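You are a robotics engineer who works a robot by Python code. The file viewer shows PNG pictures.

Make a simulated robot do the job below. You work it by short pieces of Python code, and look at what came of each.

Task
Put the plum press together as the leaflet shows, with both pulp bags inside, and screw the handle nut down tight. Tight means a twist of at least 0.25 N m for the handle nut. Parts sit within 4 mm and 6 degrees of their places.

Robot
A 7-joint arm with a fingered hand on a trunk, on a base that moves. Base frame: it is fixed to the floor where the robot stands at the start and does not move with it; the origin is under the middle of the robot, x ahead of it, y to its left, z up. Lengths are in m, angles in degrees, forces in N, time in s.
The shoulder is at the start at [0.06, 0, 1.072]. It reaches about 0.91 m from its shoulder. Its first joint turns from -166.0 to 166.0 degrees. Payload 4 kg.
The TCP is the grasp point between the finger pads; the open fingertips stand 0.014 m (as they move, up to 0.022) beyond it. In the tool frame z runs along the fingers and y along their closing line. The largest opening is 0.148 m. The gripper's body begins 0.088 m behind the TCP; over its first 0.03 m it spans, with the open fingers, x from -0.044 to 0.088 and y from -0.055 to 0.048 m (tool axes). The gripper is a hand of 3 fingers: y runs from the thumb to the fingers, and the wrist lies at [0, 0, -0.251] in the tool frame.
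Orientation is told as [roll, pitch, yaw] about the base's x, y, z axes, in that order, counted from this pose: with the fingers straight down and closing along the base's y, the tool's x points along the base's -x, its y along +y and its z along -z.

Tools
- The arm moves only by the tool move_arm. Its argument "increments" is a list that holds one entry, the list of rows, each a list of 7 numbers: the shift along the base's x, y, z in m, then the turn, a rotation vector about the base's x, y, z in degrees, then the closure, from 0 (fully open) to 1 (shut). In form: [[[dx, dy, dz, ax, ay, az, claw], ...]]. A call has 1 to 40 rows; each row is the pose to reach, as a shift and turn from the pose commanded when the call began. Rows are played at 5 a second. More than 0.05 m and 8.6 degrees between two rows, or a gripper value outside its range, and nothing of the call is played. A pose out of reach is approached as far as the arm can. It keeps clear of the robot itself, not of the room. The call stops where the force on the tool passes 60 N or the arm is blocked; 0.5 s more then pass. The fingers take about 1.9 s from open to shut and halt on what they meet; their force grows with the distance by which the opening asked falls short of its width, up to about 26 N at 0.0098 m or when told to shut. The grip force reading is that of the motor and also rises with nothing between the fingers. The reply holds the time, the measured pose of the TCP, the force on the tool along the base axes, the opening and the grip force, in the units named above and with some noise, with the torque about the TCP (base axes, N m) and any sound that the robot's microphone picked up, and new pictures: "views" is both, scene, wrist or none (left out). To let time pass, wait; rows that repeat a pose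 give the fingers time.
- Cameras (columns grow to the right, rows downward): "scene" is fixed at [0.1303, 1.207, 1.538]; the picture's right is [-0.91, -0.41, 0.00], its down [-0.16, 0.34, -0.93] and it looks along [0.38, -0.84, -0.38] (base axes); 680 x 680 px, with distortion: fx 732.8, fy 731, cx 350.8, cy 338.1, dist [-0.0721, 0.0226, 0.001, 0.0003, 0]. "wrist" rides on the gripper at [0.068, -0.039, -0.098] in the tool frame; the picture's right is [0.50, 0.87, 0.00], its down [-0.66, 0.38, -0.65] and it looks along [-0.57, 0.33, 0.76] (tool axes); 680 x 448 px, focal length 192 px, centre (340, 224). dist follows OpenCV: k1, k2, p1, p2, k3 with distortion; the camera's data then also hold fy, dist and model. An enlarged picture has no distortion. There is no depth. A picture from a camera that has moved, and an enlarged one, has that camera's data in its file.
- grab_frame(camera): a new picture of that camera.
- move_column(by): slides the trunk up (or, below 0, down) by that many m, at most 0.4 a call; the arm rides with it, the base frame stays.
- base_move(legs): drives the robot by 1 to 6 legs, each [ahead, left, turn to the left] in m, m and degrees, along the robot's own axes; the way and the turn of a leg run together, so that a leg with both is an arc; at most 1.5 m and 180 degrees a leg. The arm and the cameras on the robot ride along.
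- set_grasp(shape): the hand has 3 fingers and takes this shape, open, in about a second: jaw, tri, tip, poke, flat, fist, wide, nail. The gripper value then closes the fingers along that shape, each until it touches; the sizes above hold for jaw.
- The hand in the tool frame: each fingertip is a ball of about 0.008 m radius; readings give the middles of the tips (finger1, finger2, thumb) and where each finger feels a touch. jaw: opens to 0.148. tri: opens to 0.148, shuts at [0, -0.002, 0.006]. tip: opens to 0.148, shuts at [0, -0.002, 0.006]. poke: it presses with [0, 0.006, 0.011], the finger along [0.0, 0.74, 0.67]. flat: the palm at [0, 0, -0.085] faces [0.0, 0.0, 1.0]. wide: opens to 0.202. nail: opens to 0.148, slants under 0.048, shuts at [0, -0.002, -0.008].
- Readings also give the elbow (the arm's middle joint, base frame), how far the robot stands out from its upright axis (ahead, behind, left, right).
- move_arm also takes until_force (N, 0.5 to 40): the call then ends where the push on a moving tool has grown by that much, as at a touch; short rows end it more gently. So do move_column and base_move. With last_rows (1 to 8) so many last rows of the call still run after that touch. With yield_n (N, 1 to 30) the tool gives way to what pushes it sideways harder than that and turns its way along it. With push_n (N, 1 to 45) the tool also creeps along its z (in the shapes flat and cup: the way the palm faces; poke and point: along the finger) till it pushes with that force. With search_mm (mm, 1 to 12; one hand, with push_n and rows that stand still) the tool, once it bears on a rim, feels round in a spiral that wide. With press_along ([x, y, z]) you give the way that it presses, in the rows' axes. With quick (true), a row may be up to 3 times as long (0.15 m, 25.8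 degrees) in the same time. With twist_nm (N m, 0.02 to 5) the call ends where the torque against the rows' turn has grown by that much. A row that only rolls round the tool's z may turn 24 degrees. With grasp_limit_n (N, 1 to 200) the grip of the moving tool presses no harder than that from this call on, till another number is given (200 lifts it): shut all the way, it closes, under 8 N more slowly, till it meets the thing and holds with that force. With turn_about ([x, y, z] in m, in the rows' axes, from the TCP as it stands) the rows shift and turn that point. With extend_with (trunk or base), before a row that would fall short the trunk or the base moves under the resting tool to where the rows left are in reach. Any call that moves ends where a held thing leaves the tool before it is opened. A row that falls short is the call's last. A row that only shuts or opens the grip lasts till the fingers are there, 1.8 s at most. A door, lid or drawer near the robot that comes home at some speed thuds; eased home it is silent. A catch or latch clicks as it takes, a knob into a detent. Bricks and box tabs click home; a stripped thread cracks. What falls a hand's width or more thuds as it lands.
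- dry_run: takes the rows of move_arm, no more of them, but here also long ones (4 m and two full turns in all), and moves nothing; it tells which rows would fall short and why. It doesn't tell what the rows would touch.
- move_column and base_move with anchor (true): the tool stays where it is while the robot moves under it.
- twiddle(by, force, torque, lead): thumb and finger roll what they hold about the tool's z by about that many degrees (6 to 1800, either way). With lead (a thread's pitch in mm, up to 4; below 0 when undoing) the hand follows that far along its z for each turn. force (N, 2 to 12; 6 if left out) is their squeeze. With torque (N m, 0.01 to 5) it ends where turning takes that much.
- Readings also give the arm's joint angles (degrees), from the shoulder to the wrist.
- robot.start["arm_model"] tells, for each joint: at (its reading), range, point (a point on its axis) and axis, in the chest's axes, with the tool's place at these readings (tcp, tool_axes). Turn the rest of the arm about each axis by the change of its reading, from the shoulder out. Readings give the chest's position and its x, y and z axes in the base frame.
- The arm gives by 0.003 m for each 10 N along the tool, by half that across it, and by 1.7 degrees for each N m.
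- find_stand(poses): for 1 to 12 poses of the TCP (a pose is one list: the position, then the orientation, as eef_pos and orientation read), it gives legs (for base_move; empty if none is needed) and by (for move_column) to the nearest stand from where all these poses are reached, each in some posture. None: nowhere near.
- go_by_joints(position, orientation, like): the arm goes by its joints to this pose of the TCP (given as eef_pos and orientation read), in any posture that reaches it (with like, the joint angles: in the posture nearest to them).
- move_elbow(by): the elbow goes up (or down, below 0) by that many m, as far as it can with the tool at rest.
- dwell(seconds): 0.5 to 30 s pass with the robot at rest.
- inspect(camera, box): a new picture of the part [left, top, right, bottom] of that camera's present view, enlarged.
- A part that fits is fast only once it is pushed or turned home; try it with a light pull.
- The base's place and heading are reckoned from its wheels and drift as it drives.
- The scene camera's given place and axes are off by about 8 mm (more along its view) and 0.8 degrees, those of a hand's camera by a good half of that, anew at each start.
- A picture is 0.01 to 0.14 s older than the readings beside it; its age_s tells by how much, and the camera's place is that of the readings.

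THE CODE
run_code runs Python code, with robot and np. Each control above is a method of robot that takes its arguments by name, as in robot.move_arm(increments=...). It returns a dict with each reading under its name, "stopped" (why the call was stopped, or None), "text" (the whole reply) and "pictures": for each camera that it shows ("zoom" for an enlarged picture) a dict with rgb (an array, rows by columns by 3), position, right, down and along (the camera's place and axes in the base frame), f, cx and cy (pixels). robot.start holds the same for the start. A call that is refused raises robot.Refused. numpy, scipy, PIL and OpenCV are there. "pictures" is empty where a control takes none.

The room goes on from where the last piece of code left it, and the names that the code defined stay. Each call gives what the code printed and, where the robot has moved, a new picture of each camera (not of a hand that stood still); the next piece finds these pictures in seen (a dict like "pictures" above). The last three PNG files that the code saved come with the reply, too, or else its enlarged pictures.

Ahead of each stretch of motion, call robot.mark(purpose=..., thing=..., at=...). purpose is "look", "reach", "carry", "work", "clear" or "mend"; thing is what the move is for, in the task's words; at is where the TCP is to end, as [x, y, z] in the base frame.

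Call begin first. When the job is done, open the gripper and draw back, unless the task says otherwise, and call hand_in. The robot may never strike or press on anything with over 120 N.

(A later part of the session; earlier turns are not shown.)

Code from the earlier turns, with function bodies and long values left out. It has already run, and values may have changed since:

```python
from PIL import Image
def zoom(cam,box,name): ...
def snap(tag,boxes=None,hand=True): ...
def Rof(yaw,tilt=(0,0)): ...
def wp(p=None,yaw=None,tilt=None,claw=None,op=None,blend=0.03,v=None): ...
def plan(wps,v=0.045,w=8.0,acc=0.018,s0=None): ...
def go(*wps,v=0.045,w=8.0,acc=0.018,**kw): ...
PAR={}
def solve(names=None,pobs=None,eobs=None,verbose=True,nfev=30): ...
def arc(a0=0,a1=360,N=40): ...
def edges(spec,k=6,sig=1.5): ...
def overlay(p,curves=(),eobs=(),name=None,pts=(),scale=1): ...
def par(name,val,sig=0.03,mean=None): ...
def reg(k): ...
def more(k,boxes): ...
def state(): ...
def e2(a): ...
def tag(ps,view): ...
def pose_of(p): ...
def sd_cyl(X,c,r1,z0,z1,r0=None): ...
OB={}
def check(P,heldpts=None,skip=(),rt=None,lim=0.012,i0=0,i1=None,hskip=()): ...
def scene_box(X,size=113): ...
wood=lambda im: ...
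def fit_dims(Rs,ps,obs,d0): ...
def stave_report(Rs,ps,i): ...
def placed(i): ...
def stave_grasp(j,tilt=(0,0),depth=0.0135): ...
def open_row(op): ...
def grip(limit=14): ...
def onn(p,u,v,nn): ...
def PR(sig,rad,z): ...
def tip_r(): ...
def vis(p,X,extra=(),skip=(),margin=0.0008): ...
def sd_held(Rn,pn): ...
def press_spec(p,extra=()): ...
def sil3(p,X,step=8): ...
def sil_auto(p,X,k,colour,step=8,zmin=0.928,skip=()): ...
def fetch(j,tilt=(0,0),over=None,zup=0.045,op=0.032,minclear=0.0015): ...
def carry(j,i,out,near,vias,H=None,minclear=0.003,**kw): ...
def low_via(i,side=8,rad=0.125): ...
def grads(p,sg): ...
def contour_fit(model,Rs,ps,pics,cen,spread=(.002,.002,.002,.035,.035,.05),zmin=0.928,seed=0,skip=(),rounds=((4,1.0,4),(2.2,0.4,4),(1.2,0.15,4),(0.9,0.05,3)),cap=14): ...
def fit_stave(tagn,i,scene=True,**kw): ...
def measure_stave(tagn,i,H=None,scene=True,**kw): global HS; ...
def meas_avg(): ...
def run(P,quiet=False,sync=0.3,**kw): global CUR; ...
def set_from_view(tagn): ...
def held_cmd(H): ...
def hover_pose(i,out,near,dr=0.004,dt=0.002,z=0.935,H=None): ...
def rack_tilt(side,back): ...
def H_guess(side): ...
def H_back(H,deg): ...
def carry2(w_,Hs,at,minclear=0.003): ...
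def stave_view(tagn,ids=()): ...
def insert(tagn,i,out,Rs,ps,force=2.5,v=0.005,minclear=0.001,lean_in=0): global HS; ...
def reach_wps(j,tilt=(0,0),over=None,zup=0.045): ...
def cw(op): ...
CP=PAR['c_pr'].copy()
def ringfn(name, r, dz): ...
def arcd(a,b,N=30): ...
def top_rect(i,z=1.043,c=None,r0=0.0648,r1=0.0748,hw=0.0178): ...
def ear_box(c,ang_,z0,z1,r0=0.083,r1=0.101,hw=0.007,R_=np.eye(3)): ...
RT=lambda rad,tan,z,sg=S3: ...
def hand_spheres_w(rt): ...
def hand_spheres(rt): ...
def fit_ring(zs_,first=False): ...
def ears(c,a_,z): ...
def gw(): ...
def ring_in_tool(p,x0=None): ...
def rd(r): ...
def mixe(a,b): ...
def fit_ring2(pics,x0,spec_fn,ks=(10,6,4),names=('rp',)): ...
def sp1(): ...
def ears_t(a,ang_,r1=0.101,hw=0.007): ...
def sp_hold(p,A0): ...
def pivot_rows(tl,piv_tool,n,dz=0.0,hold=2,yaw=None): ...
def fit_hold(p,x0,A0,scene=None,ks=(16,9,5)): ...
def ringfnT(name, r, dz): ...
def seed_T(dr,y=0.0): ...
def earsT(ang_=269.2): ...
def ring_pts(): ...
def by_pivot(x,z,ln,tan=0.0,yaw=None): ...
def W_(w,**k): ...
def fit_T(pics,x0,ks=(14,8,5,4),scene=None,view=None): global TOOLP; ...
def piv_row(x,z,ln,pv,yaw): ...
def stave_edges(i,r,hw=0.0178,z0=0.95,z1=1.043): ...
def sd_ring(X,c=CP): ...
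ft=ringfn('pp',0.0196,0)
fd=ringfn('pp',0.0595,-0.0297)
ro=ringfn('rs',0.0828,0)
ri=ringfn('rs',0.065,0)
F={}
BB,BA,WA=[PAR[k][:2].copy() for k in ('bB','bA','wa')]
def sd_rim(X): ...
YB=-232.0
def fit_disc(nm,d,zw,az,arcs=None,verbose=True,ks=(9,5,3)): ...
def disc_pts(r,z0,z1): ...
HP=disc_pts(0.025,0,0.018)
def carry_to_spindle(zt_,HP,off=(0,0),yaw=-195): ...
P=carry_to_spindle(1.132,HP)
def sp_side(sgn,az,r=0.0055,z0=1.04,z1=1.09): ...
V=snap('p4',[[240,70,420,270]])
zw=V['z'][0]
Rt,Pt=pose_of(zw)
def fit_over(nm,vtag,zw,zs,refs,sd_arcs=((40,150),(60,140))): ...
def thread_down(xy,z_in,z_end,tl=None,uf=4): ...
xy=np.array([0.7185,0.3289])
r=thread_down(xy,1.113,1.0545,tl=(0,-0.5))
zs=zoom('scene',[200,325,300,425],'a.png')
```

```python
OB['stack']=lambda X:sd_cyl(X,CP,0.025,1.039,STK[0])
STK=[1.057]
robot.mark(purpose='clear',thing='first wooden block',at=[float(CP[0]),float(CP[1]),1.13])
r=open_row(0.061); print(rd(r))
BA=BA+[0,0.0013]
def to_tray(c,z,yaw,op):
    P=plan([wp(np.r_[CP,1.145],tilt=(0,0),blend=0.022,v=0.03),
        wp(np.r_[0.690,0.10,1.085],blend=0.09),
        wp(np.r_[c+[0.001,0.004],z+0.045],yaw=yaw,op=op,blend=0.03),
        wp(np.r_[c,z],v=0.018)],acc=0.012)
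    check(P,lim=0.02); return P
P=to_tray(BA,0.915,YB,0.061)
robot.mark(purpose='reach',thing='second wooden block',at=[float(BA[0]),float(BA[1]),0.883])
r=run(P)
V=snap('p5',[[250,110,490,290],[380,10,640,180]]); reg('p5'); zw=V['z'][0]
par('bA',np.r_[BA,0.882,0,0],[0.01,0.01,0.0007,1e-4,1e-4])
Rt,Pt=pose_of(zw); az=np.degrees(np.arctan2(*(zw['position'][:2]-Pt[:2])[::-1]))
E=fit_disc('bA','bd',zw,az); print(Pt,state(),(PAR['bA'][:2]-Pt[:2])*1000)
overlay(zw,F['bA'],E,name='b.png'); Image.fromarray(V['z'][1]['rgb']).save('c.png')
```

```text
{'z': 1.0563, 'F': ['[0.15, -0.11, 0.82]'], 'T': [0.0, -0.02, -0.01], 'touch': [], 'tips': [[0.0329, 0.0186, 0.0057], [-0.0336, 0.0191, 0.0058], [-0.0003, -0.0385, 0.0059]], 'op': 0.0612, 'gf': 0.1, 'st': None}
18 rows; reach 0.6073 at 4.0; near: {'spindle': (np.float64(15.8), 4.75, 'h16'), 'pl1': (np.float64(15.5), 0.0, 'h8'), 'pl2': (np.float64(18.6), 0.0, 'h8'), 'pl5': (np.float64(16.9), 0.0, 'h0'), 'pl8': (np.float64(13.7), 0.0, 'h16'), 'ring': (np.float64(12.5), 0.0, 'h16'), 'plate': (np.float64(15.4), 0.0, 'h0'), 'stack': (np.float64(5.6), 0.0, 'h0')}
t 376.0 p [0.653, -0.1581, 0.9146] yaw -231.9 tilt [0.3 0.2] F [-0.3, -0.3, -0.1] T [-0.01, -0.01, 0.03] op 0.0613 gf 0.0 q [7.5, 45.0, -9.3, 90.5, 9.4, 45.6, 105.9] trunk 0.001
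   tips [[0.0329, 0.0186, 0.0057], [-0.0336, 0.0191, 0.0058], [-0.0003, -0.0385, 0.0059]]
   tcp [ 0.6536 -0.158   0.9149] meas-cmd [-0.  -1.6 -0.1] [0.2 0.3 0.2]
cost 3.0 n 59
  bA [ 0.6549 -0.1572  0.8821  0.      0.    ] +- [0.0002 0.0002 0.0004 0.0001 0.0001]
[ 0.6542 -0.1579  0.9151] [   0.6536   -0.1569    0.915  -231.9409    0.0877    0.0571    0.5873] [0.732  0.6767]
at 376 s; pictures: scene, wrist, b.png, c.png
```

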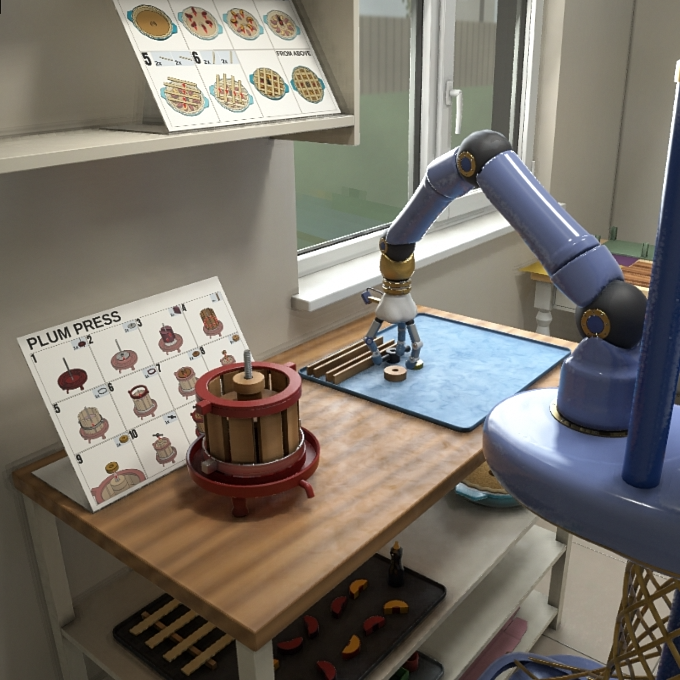

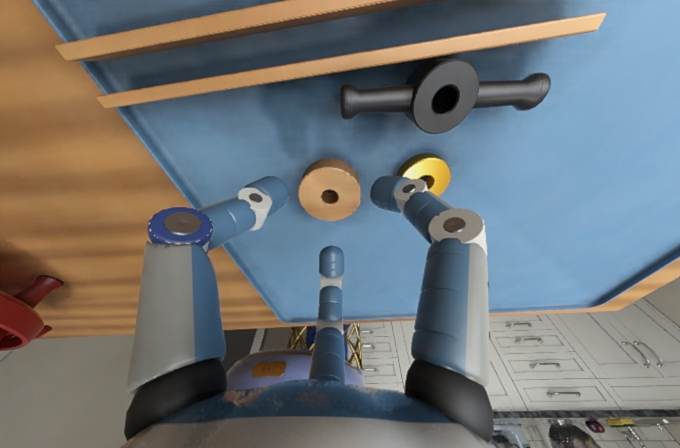

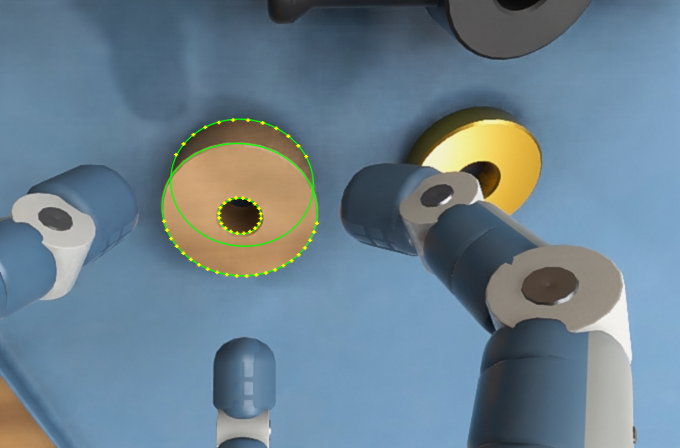

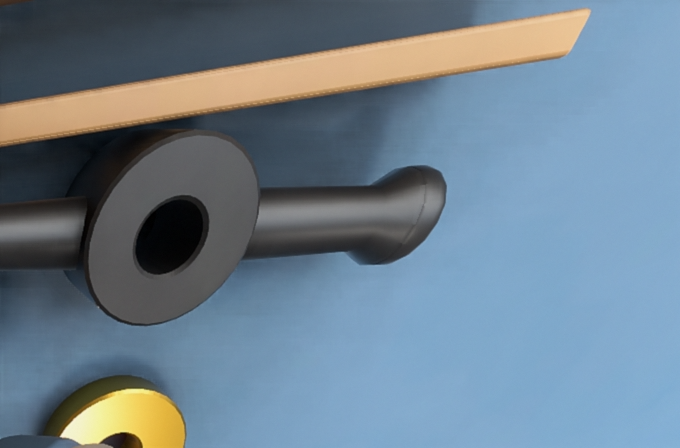

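```python
more('p5',[[320,30,560,170]])
xy=state()[:2]+[0.0005,-0.0002]
robot.mark(purpose='reach',thing='second wooden block',at=[float(xy[0]),float(xy[1]),0.8828])
P=plan([wp(np.r_[xy,0.8828])],v=0.012,acc=0.008); q=P[-1].copy(); q[6]=1
r=run(np.vstack([P,P[-1:],[q]*5]),grasp_limit_n=14); print(rd(r))
ok=len(eval(rd(r)['touch'][0]))==3 if rd(r)['touch'] else False
if ok and r['opening']>0.04:
    OB.pop('blockA',None)
    P=carry_to_spindle(1.131,HP,off=(0.0003,0.0012))
    robot.mark(purpose='carry',thing='second wooden block',at=[float(CP[0]),float(CP[1]),1.075])
    r=run(P); print(rd(r))
    V=snap('p6',[[240,70,420,270]]); reg('p6'); zw=V['z'][0]
    zs=zoom('scene',[200,305,300,405],'a.png'); tag([zs],'scene')
    Rt,Pt=pose_of(zw); par('bA',np.r_[Pt[:2],Pt[2]-0.0004,0,0],[0.01,0.01,0.002,0.05,0.05])
    a=fit_over('bA','p6',zw,zs,[(fd,-110,110,24),(ri,-120,120,30),(ro,70,110,8)]); print(state())
```

```text
t 379.1 p [0.6533, -0.1571, 0.8829] yaw -231.8 tilt [0.2 0.1] F [-0.5, 0.0, -0.4] T [0.02, -0.01, 0.01] op 0.045 gf 14.4 q [7.6, 48.5, -8.9, 90.5, 10.2, 42.1, 105.4] trunk 0.001
   tips [[0.0253, 0.0143, 0.0049], [-0.0261, 0.0159, 0.0044], [-0.0003, -0.0294, 0.005]]
   > mean force: [0.05, -0.03, 0.02]
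   > touch: [[0.0216, 0.0114, 0.0045], [-0.0222, 0.0124, 0.0044], [-0.0007, -0.024, 0.0057]]
   tcp [ 0.6538 -0.1567  0.8831] meas-cmd [-0.3  0.4  0.3] [0.1 0.1 0.1]
{'z': 0.8829, 'F': ['[0.05, -0.03, 0.02]'], 'T': [0.02, -0.01, 0.01], 'touch': ['[[0.0216, 0.0114, 0.0045], [-0.0222, 0.0124, 0.0044], [-0.0007, -0.024, 0.0057]]'], 'tips': [[0.0253, 0.0143, 0.0049], [-0.0261, 0.0159, 0.0044], [-0.0003, -0.0294, 0.005]], 'op': 0.045, 'gf': 14.4, 'st': None}
18 rows; reach 0.6129 at 18.0; near: {'spindle': (np.float64(10.0), 18.0, 'held'), 'nut': (np.float64(19.7), 2.0, 'held')}
t 383.2 p [0.7169, 0.3289, 1.1308] yaw -195.1 tilt [0.2 0. ] F [0.2, -0.6, 0.3] T [0.01, 0.04, 0.01] op 0.0446 gf 14.0 q [-38.6, 39.0, 2.1, 59.4, -1.0, 81.4, 130.3] trunk 0.001
   tips [[0.0253, 0.0143, 0.0049], [-0.0268, 0.0155, 0.0048], [-0.0003, -0.0294, 0.005]]
   > touch: [[0.02, 0.0123, 0.0051], [-0.0229, 0.0125, 0.0058], [-0.0006, -0.0248, 0.0048]]
   tcp [0.7176 0.329  1.131 ] meas-cmd [-1.2  0.6 -0. ] [-0.2  0.3 -0. ]
{'z': 1.1308, 'F': [], 'T': [0.01, 0.04, 0.01], 'touch': ['[[0.02, 0.0123, 0.0051], [-0.0229, 0.0125, 0.0058], [-0.0006, -0.0248, 0.0048]]'], 'tips': [[0.0253, 0.0143, 0.0049], [-0.0268, 0.0155, 0.0048], [-0.0003, -0.0294, 0.005]], 'op': 0.0446, 'gf': 14.0, 'st': None}
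cost 70.5 n 156
  bA [ 0.7172  0.3283  1.1293 -0.005  -0.0013] +- [0.0001 0.0002 0.0001 0.0051 0.0059]
  v_p6 [-0.0004 -0.     -0.0011 -0.0007  0.0009 -0.    ] +- [0.0002 0.0002 0.0002 0.0009 0.0009 0.001 ]
top off [-1.3474  1.1575] tilt [-0.2874 -0.0772] z 1.1293476902770052 tcp [0.7184 0.3291 1.1312]
[   0.7185    0.3286    1.131  -195.0453    0.2013    0.0834    1.    ]
at 383 s; pictures: scene, wrist, b.png, a.png
```

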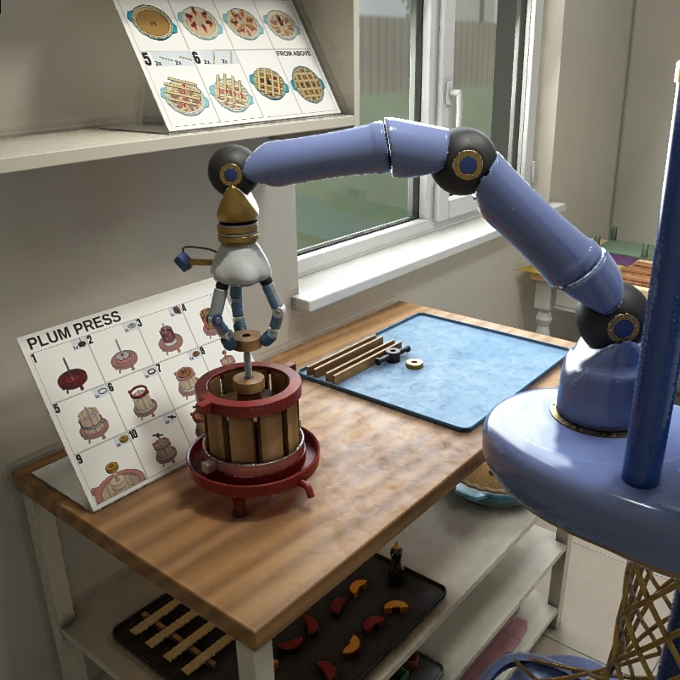

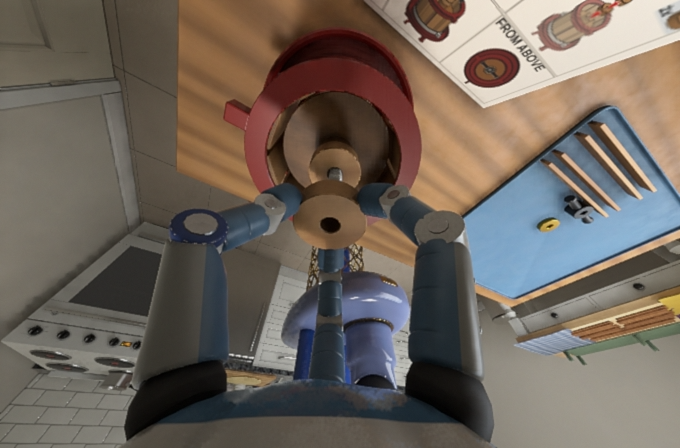

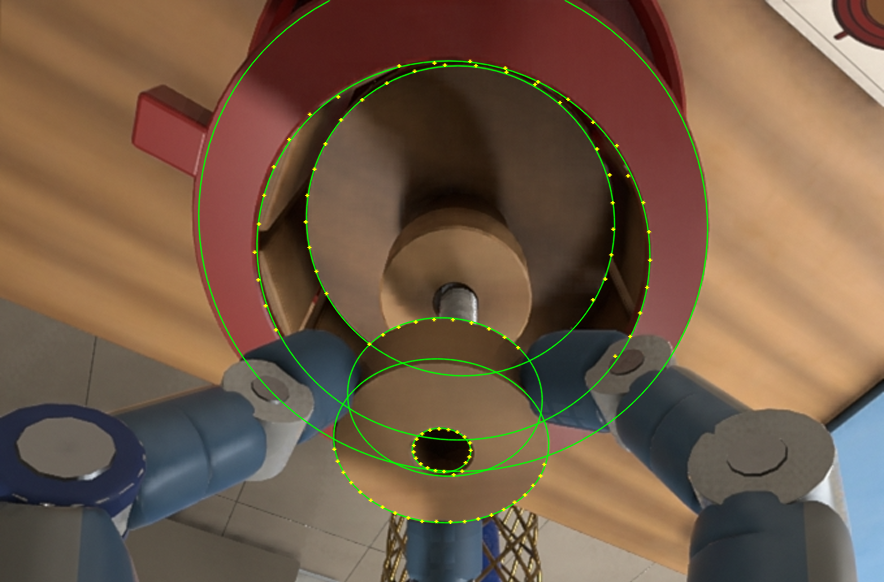

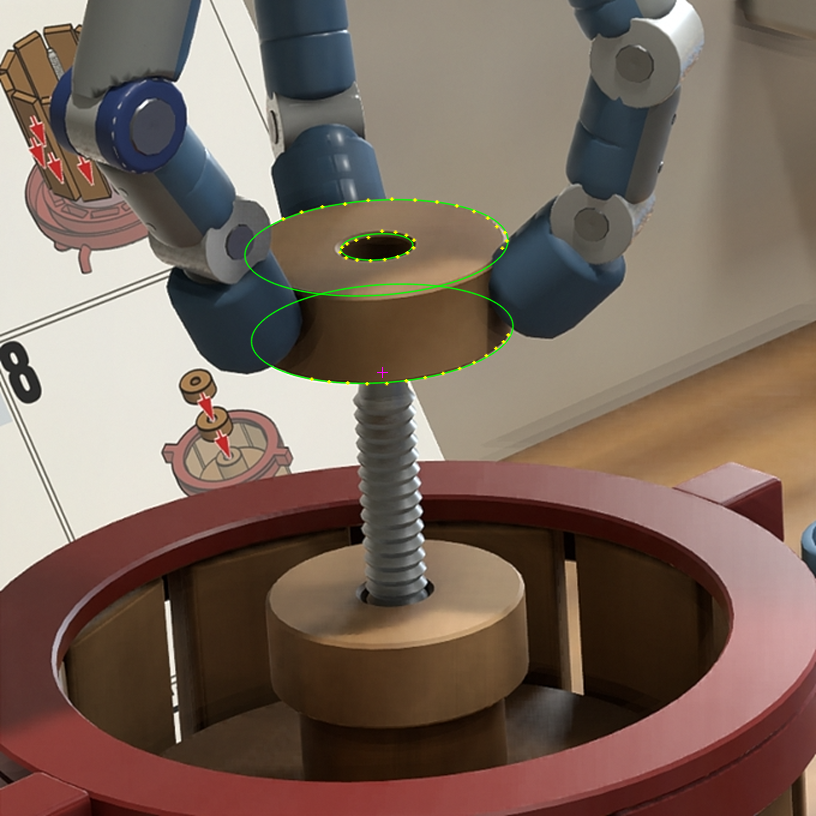

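```python
xy=np.array([0.7196,0.3276])
robot.mark(purpose='carry',thing='second wooden block',at=[float(xy[0]),float(xy[1]),1.075])
r=thread_down(xy,1.113,1.0725); print(rd(r))
zs=zoom('scene',[200,325,300,425],'a.png')
```

```text
t 386.9 p [0.7189, 0.3279, 1.0752] yaw -195.1 tilt [ 0.6 -0.1] F [-0.1, -0.6, 1.5] T [0.02, 0.02, 0.02] op 0.0446 gf 14.3 q [-38.5, 40.5, 1.8, 66.7, -0.7, 72.6, 130.1] trunk 0.001
   tips [[0.0253, 0.0143, 0.0049], [-0.0265, 0.0151, 0.0047], [-0.0003, -0.0283, 0.0053]]
   > touch: [[0.0206, 0.0114, 0.0054], [-0.0218, 0.012, 0.0052], [-0.0008, -0.0246, 0.0051]]
   > stopped in row 16: the force on the tool changed by as much as was asked; the commanded pose now lies on the row's line, as far along as the tool got
   tcp [0.7193 0.3285 1.0753] meas-cmd [-0.3  0.9 -0. ] [-0.2  0.3 -0.1]
{'z': 1.0752, 'F': [], 'T': [0.02, 0.02, 0.02], 'touch': ['[[0.0206, 0.0114, 0.0054], [-0.0218, 0.012, 0.0052], [-0.0008, -0.0246, 0.0051]]'], 'tips': [[0.0253, 0.0143, 0.0049], [-0.0265, 0.0151, 0.0047], [-0.0003, -0.0283, 0.0053]], 'op': 0.0446, 'gf': 14.3, 'st': "stopped in row 16: the force on the tool changed by as much as was asked; the commanded pose now lies on the row's line, as far along as the tool got"}
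at 387 s; pictures: scene, wrist, a.png
```

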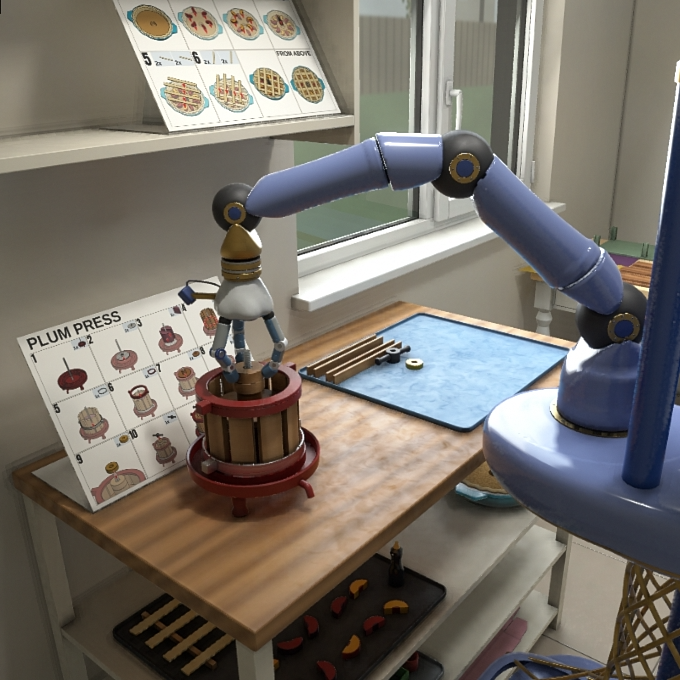

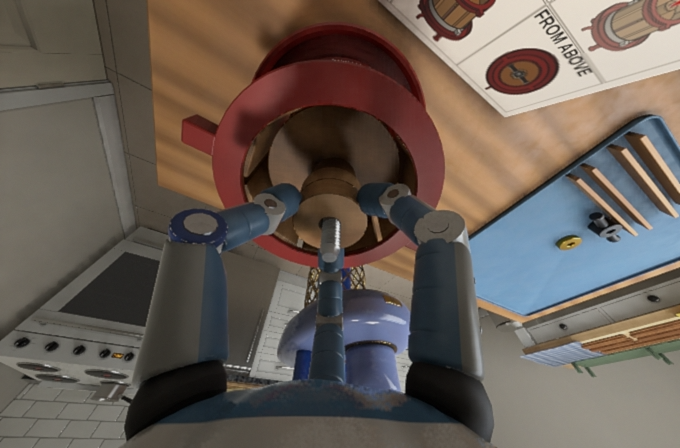

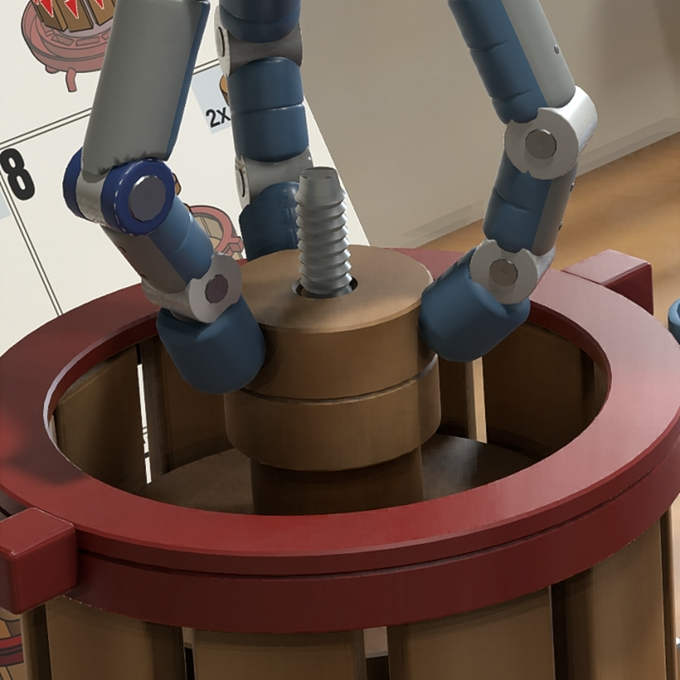

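```python
STK[0]=1.075
robot.mark(purpose='clear',thing='second wooden block',at=[float(CP[0]),float(CP[1]),1.13])
r=open_row(0.059); print(rd(r))
WA=PAR['wa'][:2]+[0.0008,0.0008]
P=to_tray(WA,0.915,YB,0.051)
robot.mark(purpose='reach',thing='brass washer',at=[float(WA[0]),float(WA[1]),0.8805])
r=run(P)
V=snap('p7',[[250,110,430,250],[220,20,460,170]]); reg('p7'); zw=V['z'][0]
par('wa',np.r_[WA,0.8765,0,0],[0.01,0.01,0.0007,1e-4,1e-4])
Rt,Pt=pose_of(zw); az=np.degrees(np.arctan2(*(zw['position'][:2]-Pt[:2])[::-1]))
E=fit_disc('wa','wd',zw,az); print(Pt,state(),(PAR['wa'][:2]-Pt[:2])*1000)
overlay(zw,F['wa'],E,name='b.png'); Image.fromarray(V['z'][1]['rgb']).save('c.png')
zs=zoom('scene',[205,335,295,425],'a.png')
```

```text
{'z': 1.0747, 'F': ['[0.02, -0.02, 0.76]'], 'T': [-0.01, 0.03, -0.05], 'touch': [], 'tips': [[0.0317, 0.0179, 0.0064], [-0.0323, 0.019, 0.0063], [-0.0004, -0.038, 0.0062]], 'op': 0.0596, 'gf': 0.0, 'st': None}
19 rows; reach 0.6125 at 3.0; near: {'spindle': (np.float64(15.8), 4.25, 'h16'), 'nut': (np.float64(16.2), 19.0, 'h16'), 'stack': (np.float64(4.9), 0.0, 'h8')}
t 392.3 p [0.6366, -0.2287, 0.9152] yaw -231.9 tilt [ 0.2 -0.5] F [-0.9, -0.1, -0.3] T [-0.01, 0.05, 0.03] op 0.0509 gf 0.2 q [13.4, 48.1, -12.4, 84.7, 12.7, 48.4, 96.5] trunk 0.001
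   tips [[0.029, 0.017, 0.0063], [-0.03, 0.017, 0.0057], [0.0003, -0.034, 0.0058]]
   tcp [ 0.6364 -0.2287  0.9159] meas-cmd [ 0.7 -0.1  0.9] [-0.   0.1 -0.3]
cost 17.2 n 57
  wa [ 0.6368 -0.2297  0.8768  0.      0.    ] +- [0.0002 0.0001 0.0004 0.0001 0.0001]
[ 0.6362 -0.2286  0.9165] [   0.6359   -0.2286    0.9153 -232.0104    0.0272   -0.0961    0.6549] [ 0.5852 -1.1092]
at 392 s; pictures: scene, wrist, b.png, c.png, a.png
```

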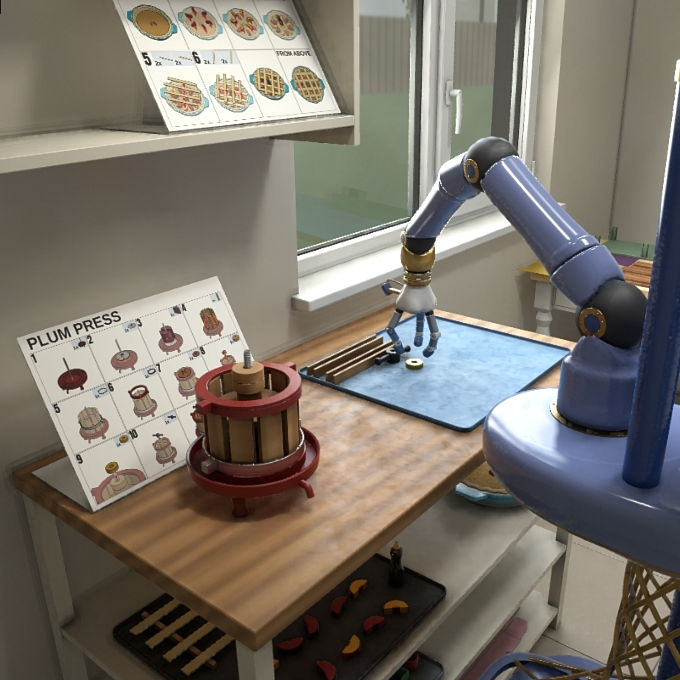

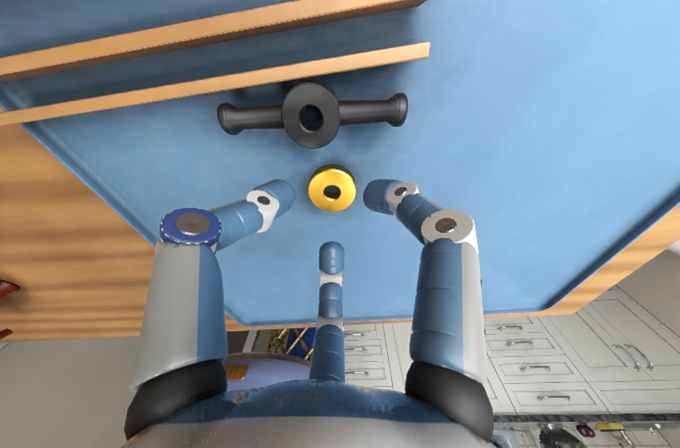

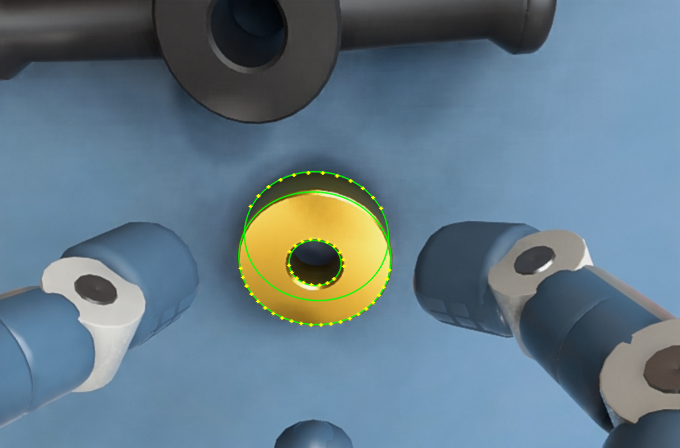

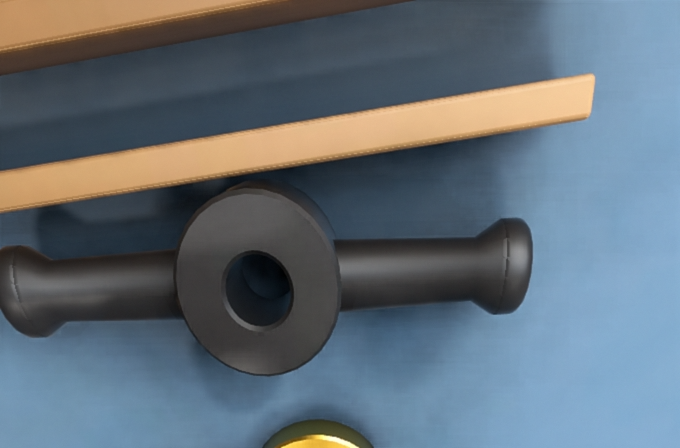

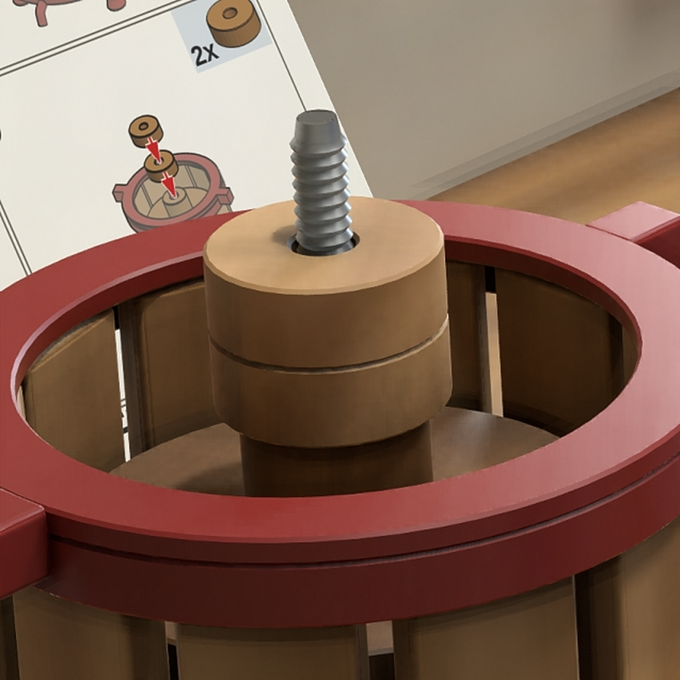

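```python
more('p7',[[200,60,420,170]])
xy=state()[:2]+[0.0004,-0.0009]
robot.mark(purpose='reach',thing='brass washer',at=[float(xy[0]),float(xy[1]),0.8802])
P=plan([wp(np.r_[xy,0.887],tilt=(0,0),blend=0,v=0.005),wp(np.r_[xy,0.878],v=0.002)],v=0.005,w=1,acc=0.004)
r=run(np.vstack([P,P[-1:]]),until_force=2.5); print(rd(r))
```

```text
t 395.1 p [0.6367, -0.2317, 0.8789] yaw -232.0 tilt [ 0.2 -0.3] F [-0.3, 0.6, 0.6] T [0.04, 0.03, -0.04] op 0.0512 gf 0.0 q [13.9, 52.2, -11.8, 84.0, 13.6, 45.0, 95.8] trunk 0.0
   tips [[0.029, 0.017, 0.0063], [-0.03, 0.017, 0.0057], [0.0003, -0.034, 0.0058]]
   > touch: [-, [-0.0275, 0.0168, 0.015], -]
   > stopped in row 12: the force on the tool changed by as much as was asked; the commanded pose now lies on the row's line, as far along as the tool got
   tcp [ 0.6362 -0.2303  0.8793] meas-cmd [-0.1 -0.9  0. ] [ 0.1  0.2 -0.2]
{'z': 0.8789, 'F': [], 'T': [0.04, 0.03, -0.04], 'touch': ['[-, [-0.0275, 0.0168, 0.015], -]'], 'tips': [[0.029, 0.017, 0.0063], [-0.03, 0.017, 0.0057], [0.0003, -0.034, 0.0058]], 'op': 0.0512, 'gf': 0.0, 'st': "stopped in row 12: the force on the tool changed by as much as was asked; the commanded pose now lies on the row's line, as far along as the tool got"}
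at 395 s; pictures: scene, wrist, 689_zoom.png
```

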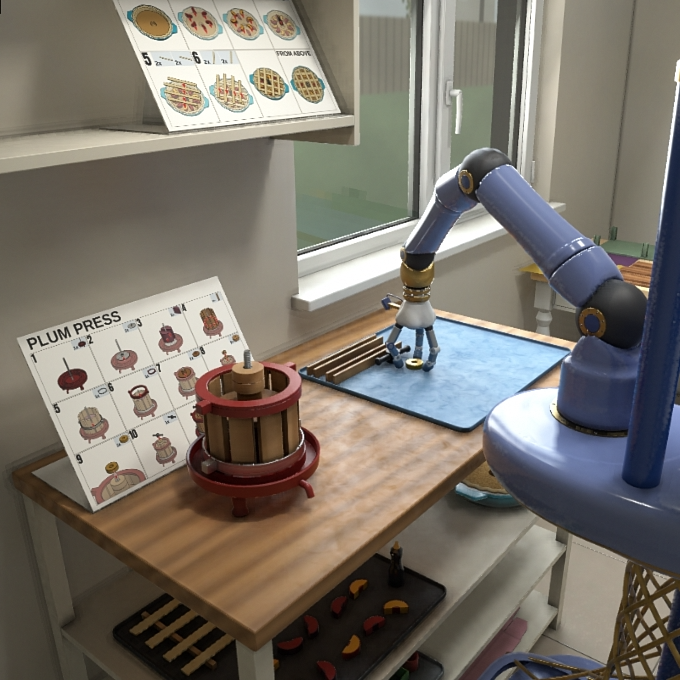

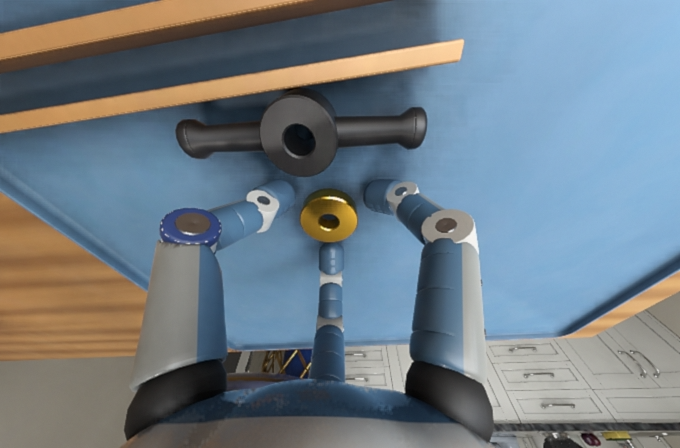

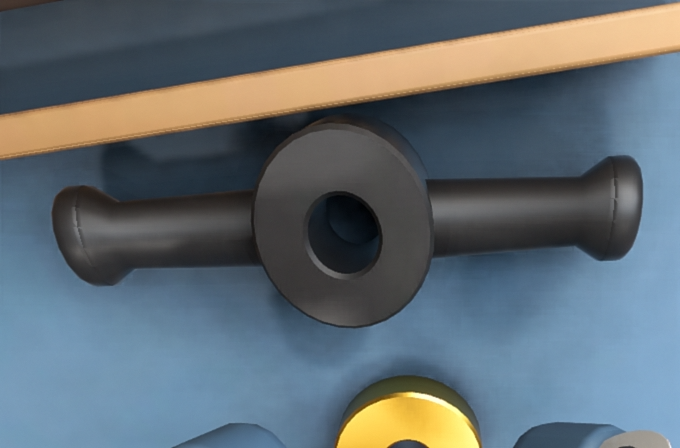

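```python
s=state(); s[6]=1
r=run(np.array([s]*5),grasp_limit_n=12); print(rd(r))
V=snap('p8',[[250,150,410,270],[160,70,450,200]]); reg('p8'); zw=V['z'][0]
Rt,Pt=pose_of(zw); par('wa',np.r_[Pt[:2],0.8765,0,0],[0.01,0.01,0.001,0.03,0.03])
E=fit_disc('wa','wd',zw,az); print(Pt,Rt.T@(PAR['wa'][:3]-Pt))
overlay(zw,F['wa'],E,name='b.png');
zt=zoom('scene',[380,330,450,390],'a.png')
```

```text
t 397.3 p [0.6367, -0.2317, 0.8787] yaw -232.0 tilt [ 0.2 -0.5] F [-0.2, 0.1, -0.1] T [0.03, 0.05, -0.02] op 0.0341 gf 11.9 q [13.9, 52.2, -11.8, 84.0, 13.7, 45.0, 95.8] trunk 0.0
   tips [[0.0211, 0.0115, 0.0051], [-0.0218, 0.0141, 0.0065], [-0.0004, -0.0234, 0.0063]]
   > mean force: [-0.15, 0.3, 0.67]
   > touch: [[0.0162, 0.009, 0.005], [-0.019, 0.0116, 0.0065], [-0.0011, -0.0183, 0.0057]]
   tcp [ 0.6362 -0.2303  0.8791] meas-cmd [-0.1 -0.6 -0.1] [ 0.1  0.2 -0.2]
{'z': 0.8787, 'F': ['[-0.15, 0.3, 0.67]'], 'T': [0.03, 0.05, -0.02], 'touch': ['[[0.0162, 0.009, 0.005], [-0.019, 0.0116, 0.0065], [-0.0011, -0.0183, 0.0057]]'], 'tips': [[0.0211, 0.0115, 0.0051], [-0.0218, 0.0141, 0.0065], [-0.0004, -0.0234, 0.0063]], 'op': 0.0341, 'gf': 11.9, 'st': None}
cost 9.2 n 52
  wa [ 0.6336 -0.2291  0.8757  0.0121  0.0179] +- [0.0002 0.0001 0.0003 0.011  0.0109]
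[ 0.6357 -0.229   0.8795] [-0.0012  0.0018  0.0037]
at 397 s; pictures: scene, wrist, b.png, a.png
```

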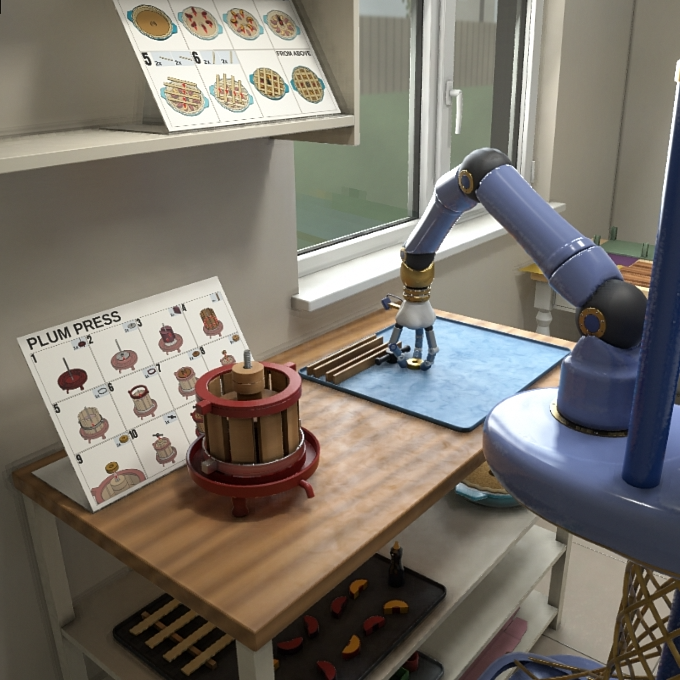

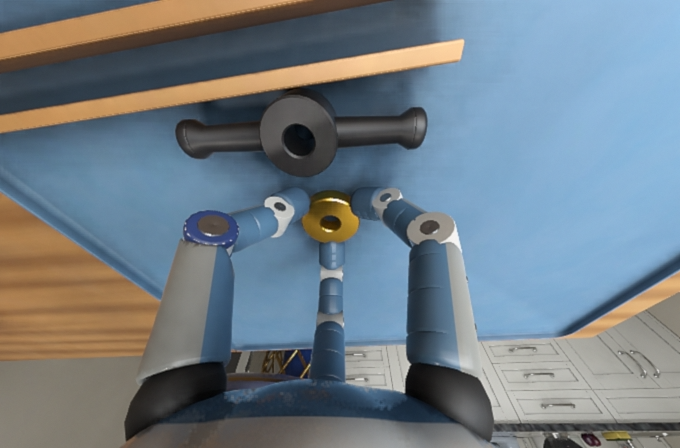

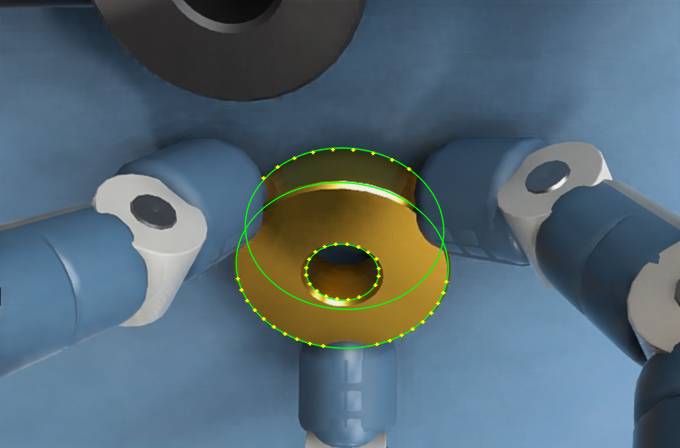

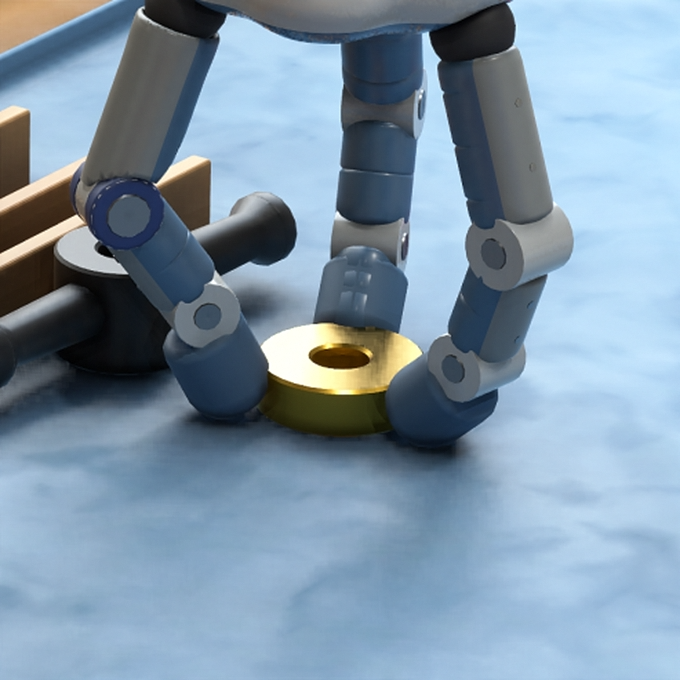

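```python
OB.pop('washer',None); HPw=disc_pts(0.02,0.003,0.0155)
robot.mark(purpose='carry',thing='brass washer',at=[float(CP[0]),float(CP[1]),1.090])
s=state()
r=go(wp(s[:3]+[-0.001,0,0.03]),v=0.008,acc=0.004); print(rd(r))
V=snap('p9',[[250,150,410,270]]); reg('p9'); zw=V['z'][0]
Rt,Pt=pose_of(zw); par('wa',np.r_[Pt+Rt@[-0.0012,0.0018,0.0037],0,0],[0.01,0.01,0.003,0.03,0.03])
E=fit_disc('wa','wd',zw,az); inh=Rt.T@(PAR['wa'][:3]-Pt); print(inh)
if r['stopped'] is None and abs(inh[2]-0.0037)<0.0012 and r['opening']>0.031:
    s=state(); off=-(Rof(-195,(0,0))@np.r_[inh[:2],0])[:2]+[0.0005,0]; print(off)
    P=plan([wp(s[:3]+[0.003,0.03,0.06],blend=0.045,v=0.03),wp(np.r_[0.702,0.17,1.136],blend=0.08),wp(np.r_[CP+off,1.129],yaw=-195,v=0.03)],v=0.04,acc=0.008)
    check(P,HPw,lim=0.02)
    r=run(P); print(rd(r))
    V=snap('q0',[[240,70,420,270]]); reg('q0'); zw=V['z'][0]
    zs=zoom('scene',[200,305,300,405],'a.png'); tag([zs],'scene')
    Rt,Pt=pose_of(zw); par('wa',np.r_[Pt+Rt@inh,0,0],[0.01,0.01,0.002,0.05,0.05])
    a=fit_over('wa','q0',zw,zs,[(fd,-110,110,24),(ri,-120,120,30),(ro,70,110,8)]); print(state())
```

```text
t 398.8 p [0.6354, -0.2304, 0.9092] yaw -232.0 tilt [ 0.2 -0.5] F [1.0, 0.7, -0.7] T [0.0, 0.0, -0.03] op 0.0339 gf 12.0 q [13.5, 48.8, -12.6, 84.7, 13.2, 47.7, 95.9] trunk 0.0
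   tips [[0.0203, 0.0121, 0.0051], [-0.0218, 0.0141, 0.0065], [-0.0004, -0.0234, 0.0063]]
   > touch: [[0.0158, 0.0095, 0.0051], [-0.0186, 0.0114, 0.0061], [-0.0016, -0.0185, 0.006]]
   tcp [ 0.6344 -0.2304  0.9096] meas-cmd [-0.9 -0.6  0.4] [ 0.1 -0.2 -0.3]
{'z': 0.9092, 'F': [], 'T': [0.0, 0.0, -0.03], 'touch': ['[[0.0158, 0.0095, 0.0051], [-0.0186, 0.0114, 0.0061], [-0.0016, -0.0185, 0.006]]'], 'tips': [[0.0203, 0.0121, 0.0051], [-0.0218, 0.0141, 0.0065], [-0.0004, -0.0234, 0.0063]], 'op': 0.0339, 'gf': 12.0, 'st': None}
cost 21.4 n 55
  wa [ 0.6314 -0.2306  0.9065 -0.0021  0.0112] +- [0.0003 0.0001 0.0004 0.0112 0.0109]
[-0.001   0.0017  0.0035]
[0.0019 0.0014]
21 rows; reach 0.6128 at 21.0; near: {'spindle': (np.float64(10.5), 21.0, 'held')}
t 403.6 p [0.7201, 0.3275, 1.1294] yaw -194.8 tilt [ 0.4 -0.1] F [-0.2, -0.1, -0.3] T [-0.02, 0.01, 0.01] op 0.0346 gf 12.4 q [-40.8, 39.5, -2.2, 59.0, 1.8, 81.4, 128.4] trunk 0.0
   tips [[0.0203, 0.0121, 0.0051], [-0.0221, 0.0139, 0.0047], [0.0002, -0.0239, 0.0068]]
   > touch: [[0.0158, 0.0084, 0.005], [-0.0183, 0.0104, 0.0048], [-0.001, -0.0203, 0.0056]]
   tcp [0.7199 0.329  1.129 ] meas-cmd [-0.6  0.5 -0. ] [0.1 0.3 0.1]
{'z': 1.1294, 'F': [], 'T': [-0.02, 0.01, 0.01], 'touch': ['[[0.0158, 0.0084, 0.005], [-0.0183, 0.0104, 0.0048], [-0.001, -0.0203, 0.0056]]'], 'tips': [[0.0203, 0.0121, 0.0051], [-0.0221, 0.0139, 0.0047], [0.0002, -0.0239, 0.0068]], 'op': 0.0346, 'gf': 12.4, 'st': None}
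cost 88.5 n 162
  wa [ 0.719   0.3283  1.126  -0.0027  0.0135] +- [0.0001 0.0002 0.0001 0.0062 0.0066]
  v_q0 [ 0.0002 -0.0012  0.0002 -0.0012  0.0002  0.0004] +- [0.0002 0.0002 0.0002 0.0009 0.0009 0.001 ]
top off [0.4704 1.1118] tilt [-0.1545  0.775 ] z 1.1259591982311763 tcp [0.7196 0.3305 1.1286]
[   0.7203    0.3287    1.129  -194.9586    0.1205   -0.1164    1.    ]
at 404 s; pictures: scene, wrist, b.png, a.png
```

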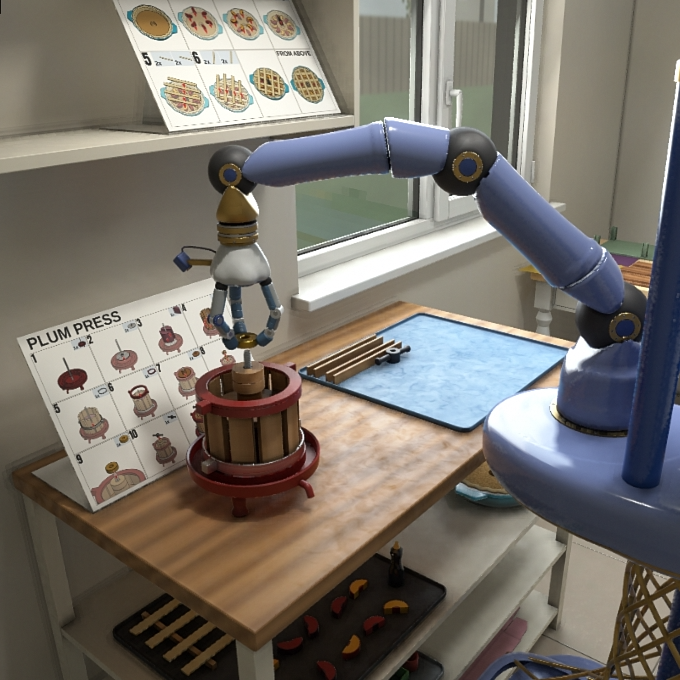

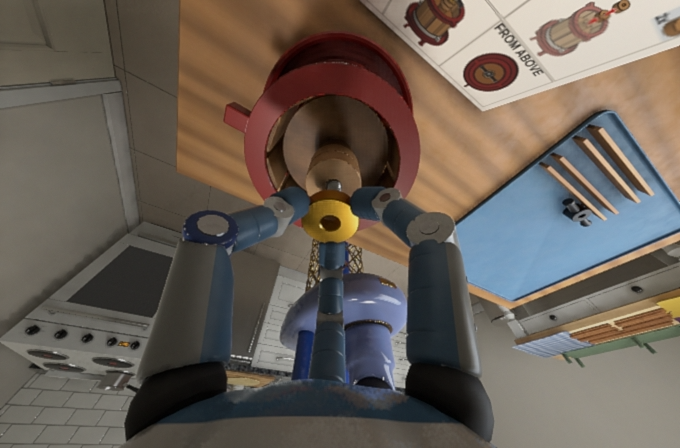

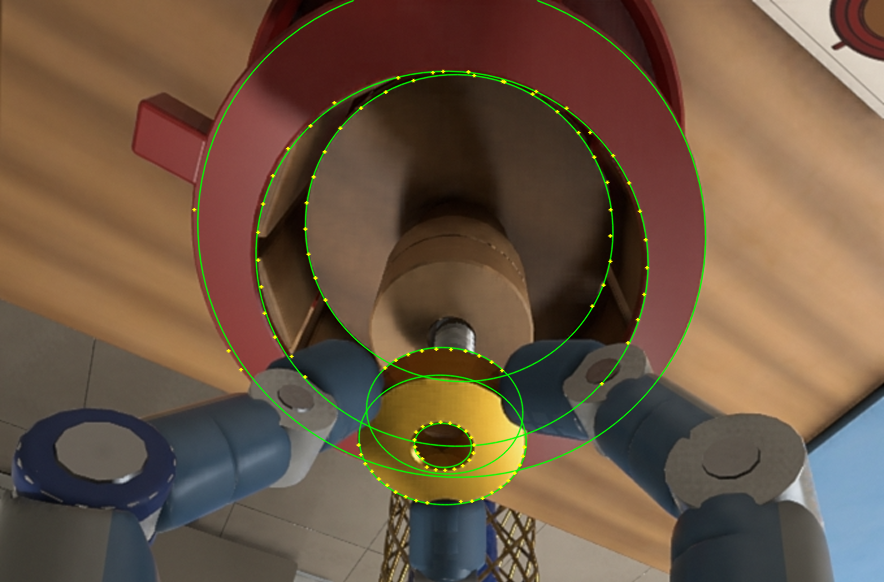

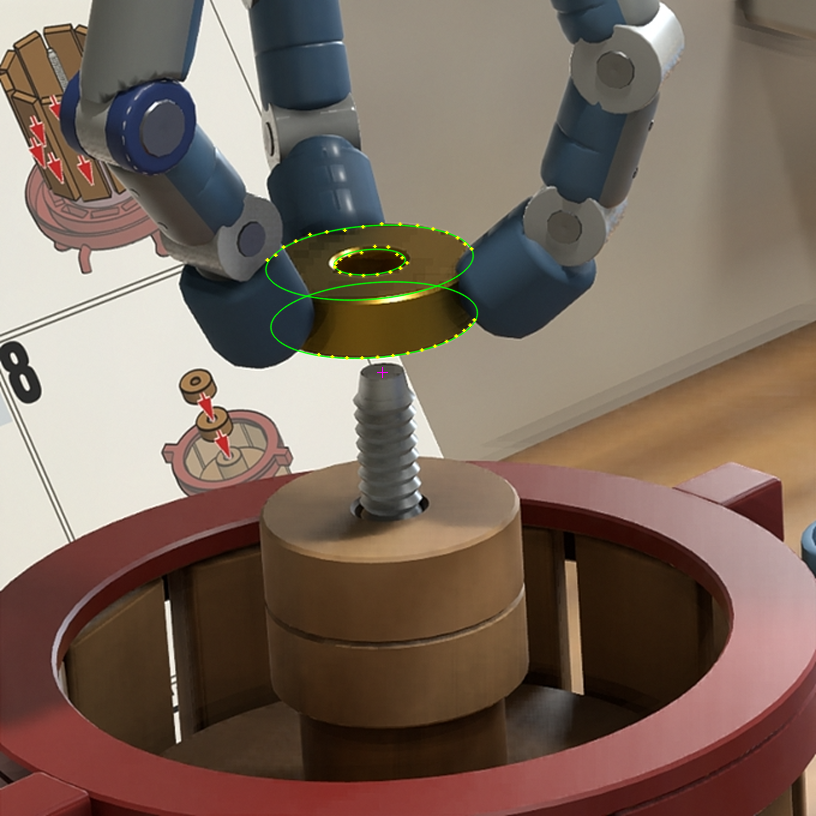

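```python
xy=np.array([0.7198,0.3277])
robot.mark(purpose='carry',thing='brass washer',at=[float(xy[0]),float(xy[1]),1.0895])
r=thread_down(xy,1.110,1.0865,uf=3.5); print(rd(r))
zs=zoom('scene',[200,325,300,425],'a.png')
```

```text
t 406.8 p [0.7211, 0.3273, 1.0895] yaw -194.8 tilt [ 0.4 -0.2] F [0.7, 0.3, 0.1] T [-0.03, -0.01, 0.03] op 0.0342 gf 11.5 q [-39.9, 40.2, -0.6, 64.7, 0.7, 74.8, 128.9] trunk -0.001
   tips [[0.0213, 0.0118, 0.0061], [-0.0222, 0.0127, 0.0051], [0.0002, -0.0239, 0.0068]]
   > touch: [[0.0162, 0.0087, 0.0061], [-0.0182, 0.0099, 0.0049], [-0.0007, -0.0189, 0.0057]]
   > stopped in row 13: the force on the tool changed by as much as was asked; the commanded pose now lies on the row's line, as far along as the tool got
   tcp [0.7207 0.3283 1.09  ] meas-cmd [0.9 0.6 0. ] [0.1 0.4 0.1]
{'z': 1.0895, 'F': [], 'T': [-0.03, -0.01, 0.03], 'touch': ['[[0.0162, 0.0087, 0.0061], [-0.0182, 0.0099, 0.0049], [-0.0007, -0.0189, 0.0057]]'], 'tips': [[0.0213, 0.0118, 0.0061], [-0.0222, 0.0127, 0.0051], [0.0002, -0.0239, 0.0068]], 'op': 0.0342, 'gf': 11.5, 'st': "stopped in row 13: the force on the tool changed by as much as was asked; the commanded pose now lies on the row's line, as far along as the tool got"}
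at 407 s; pictures: scene, wrist, a.png
```

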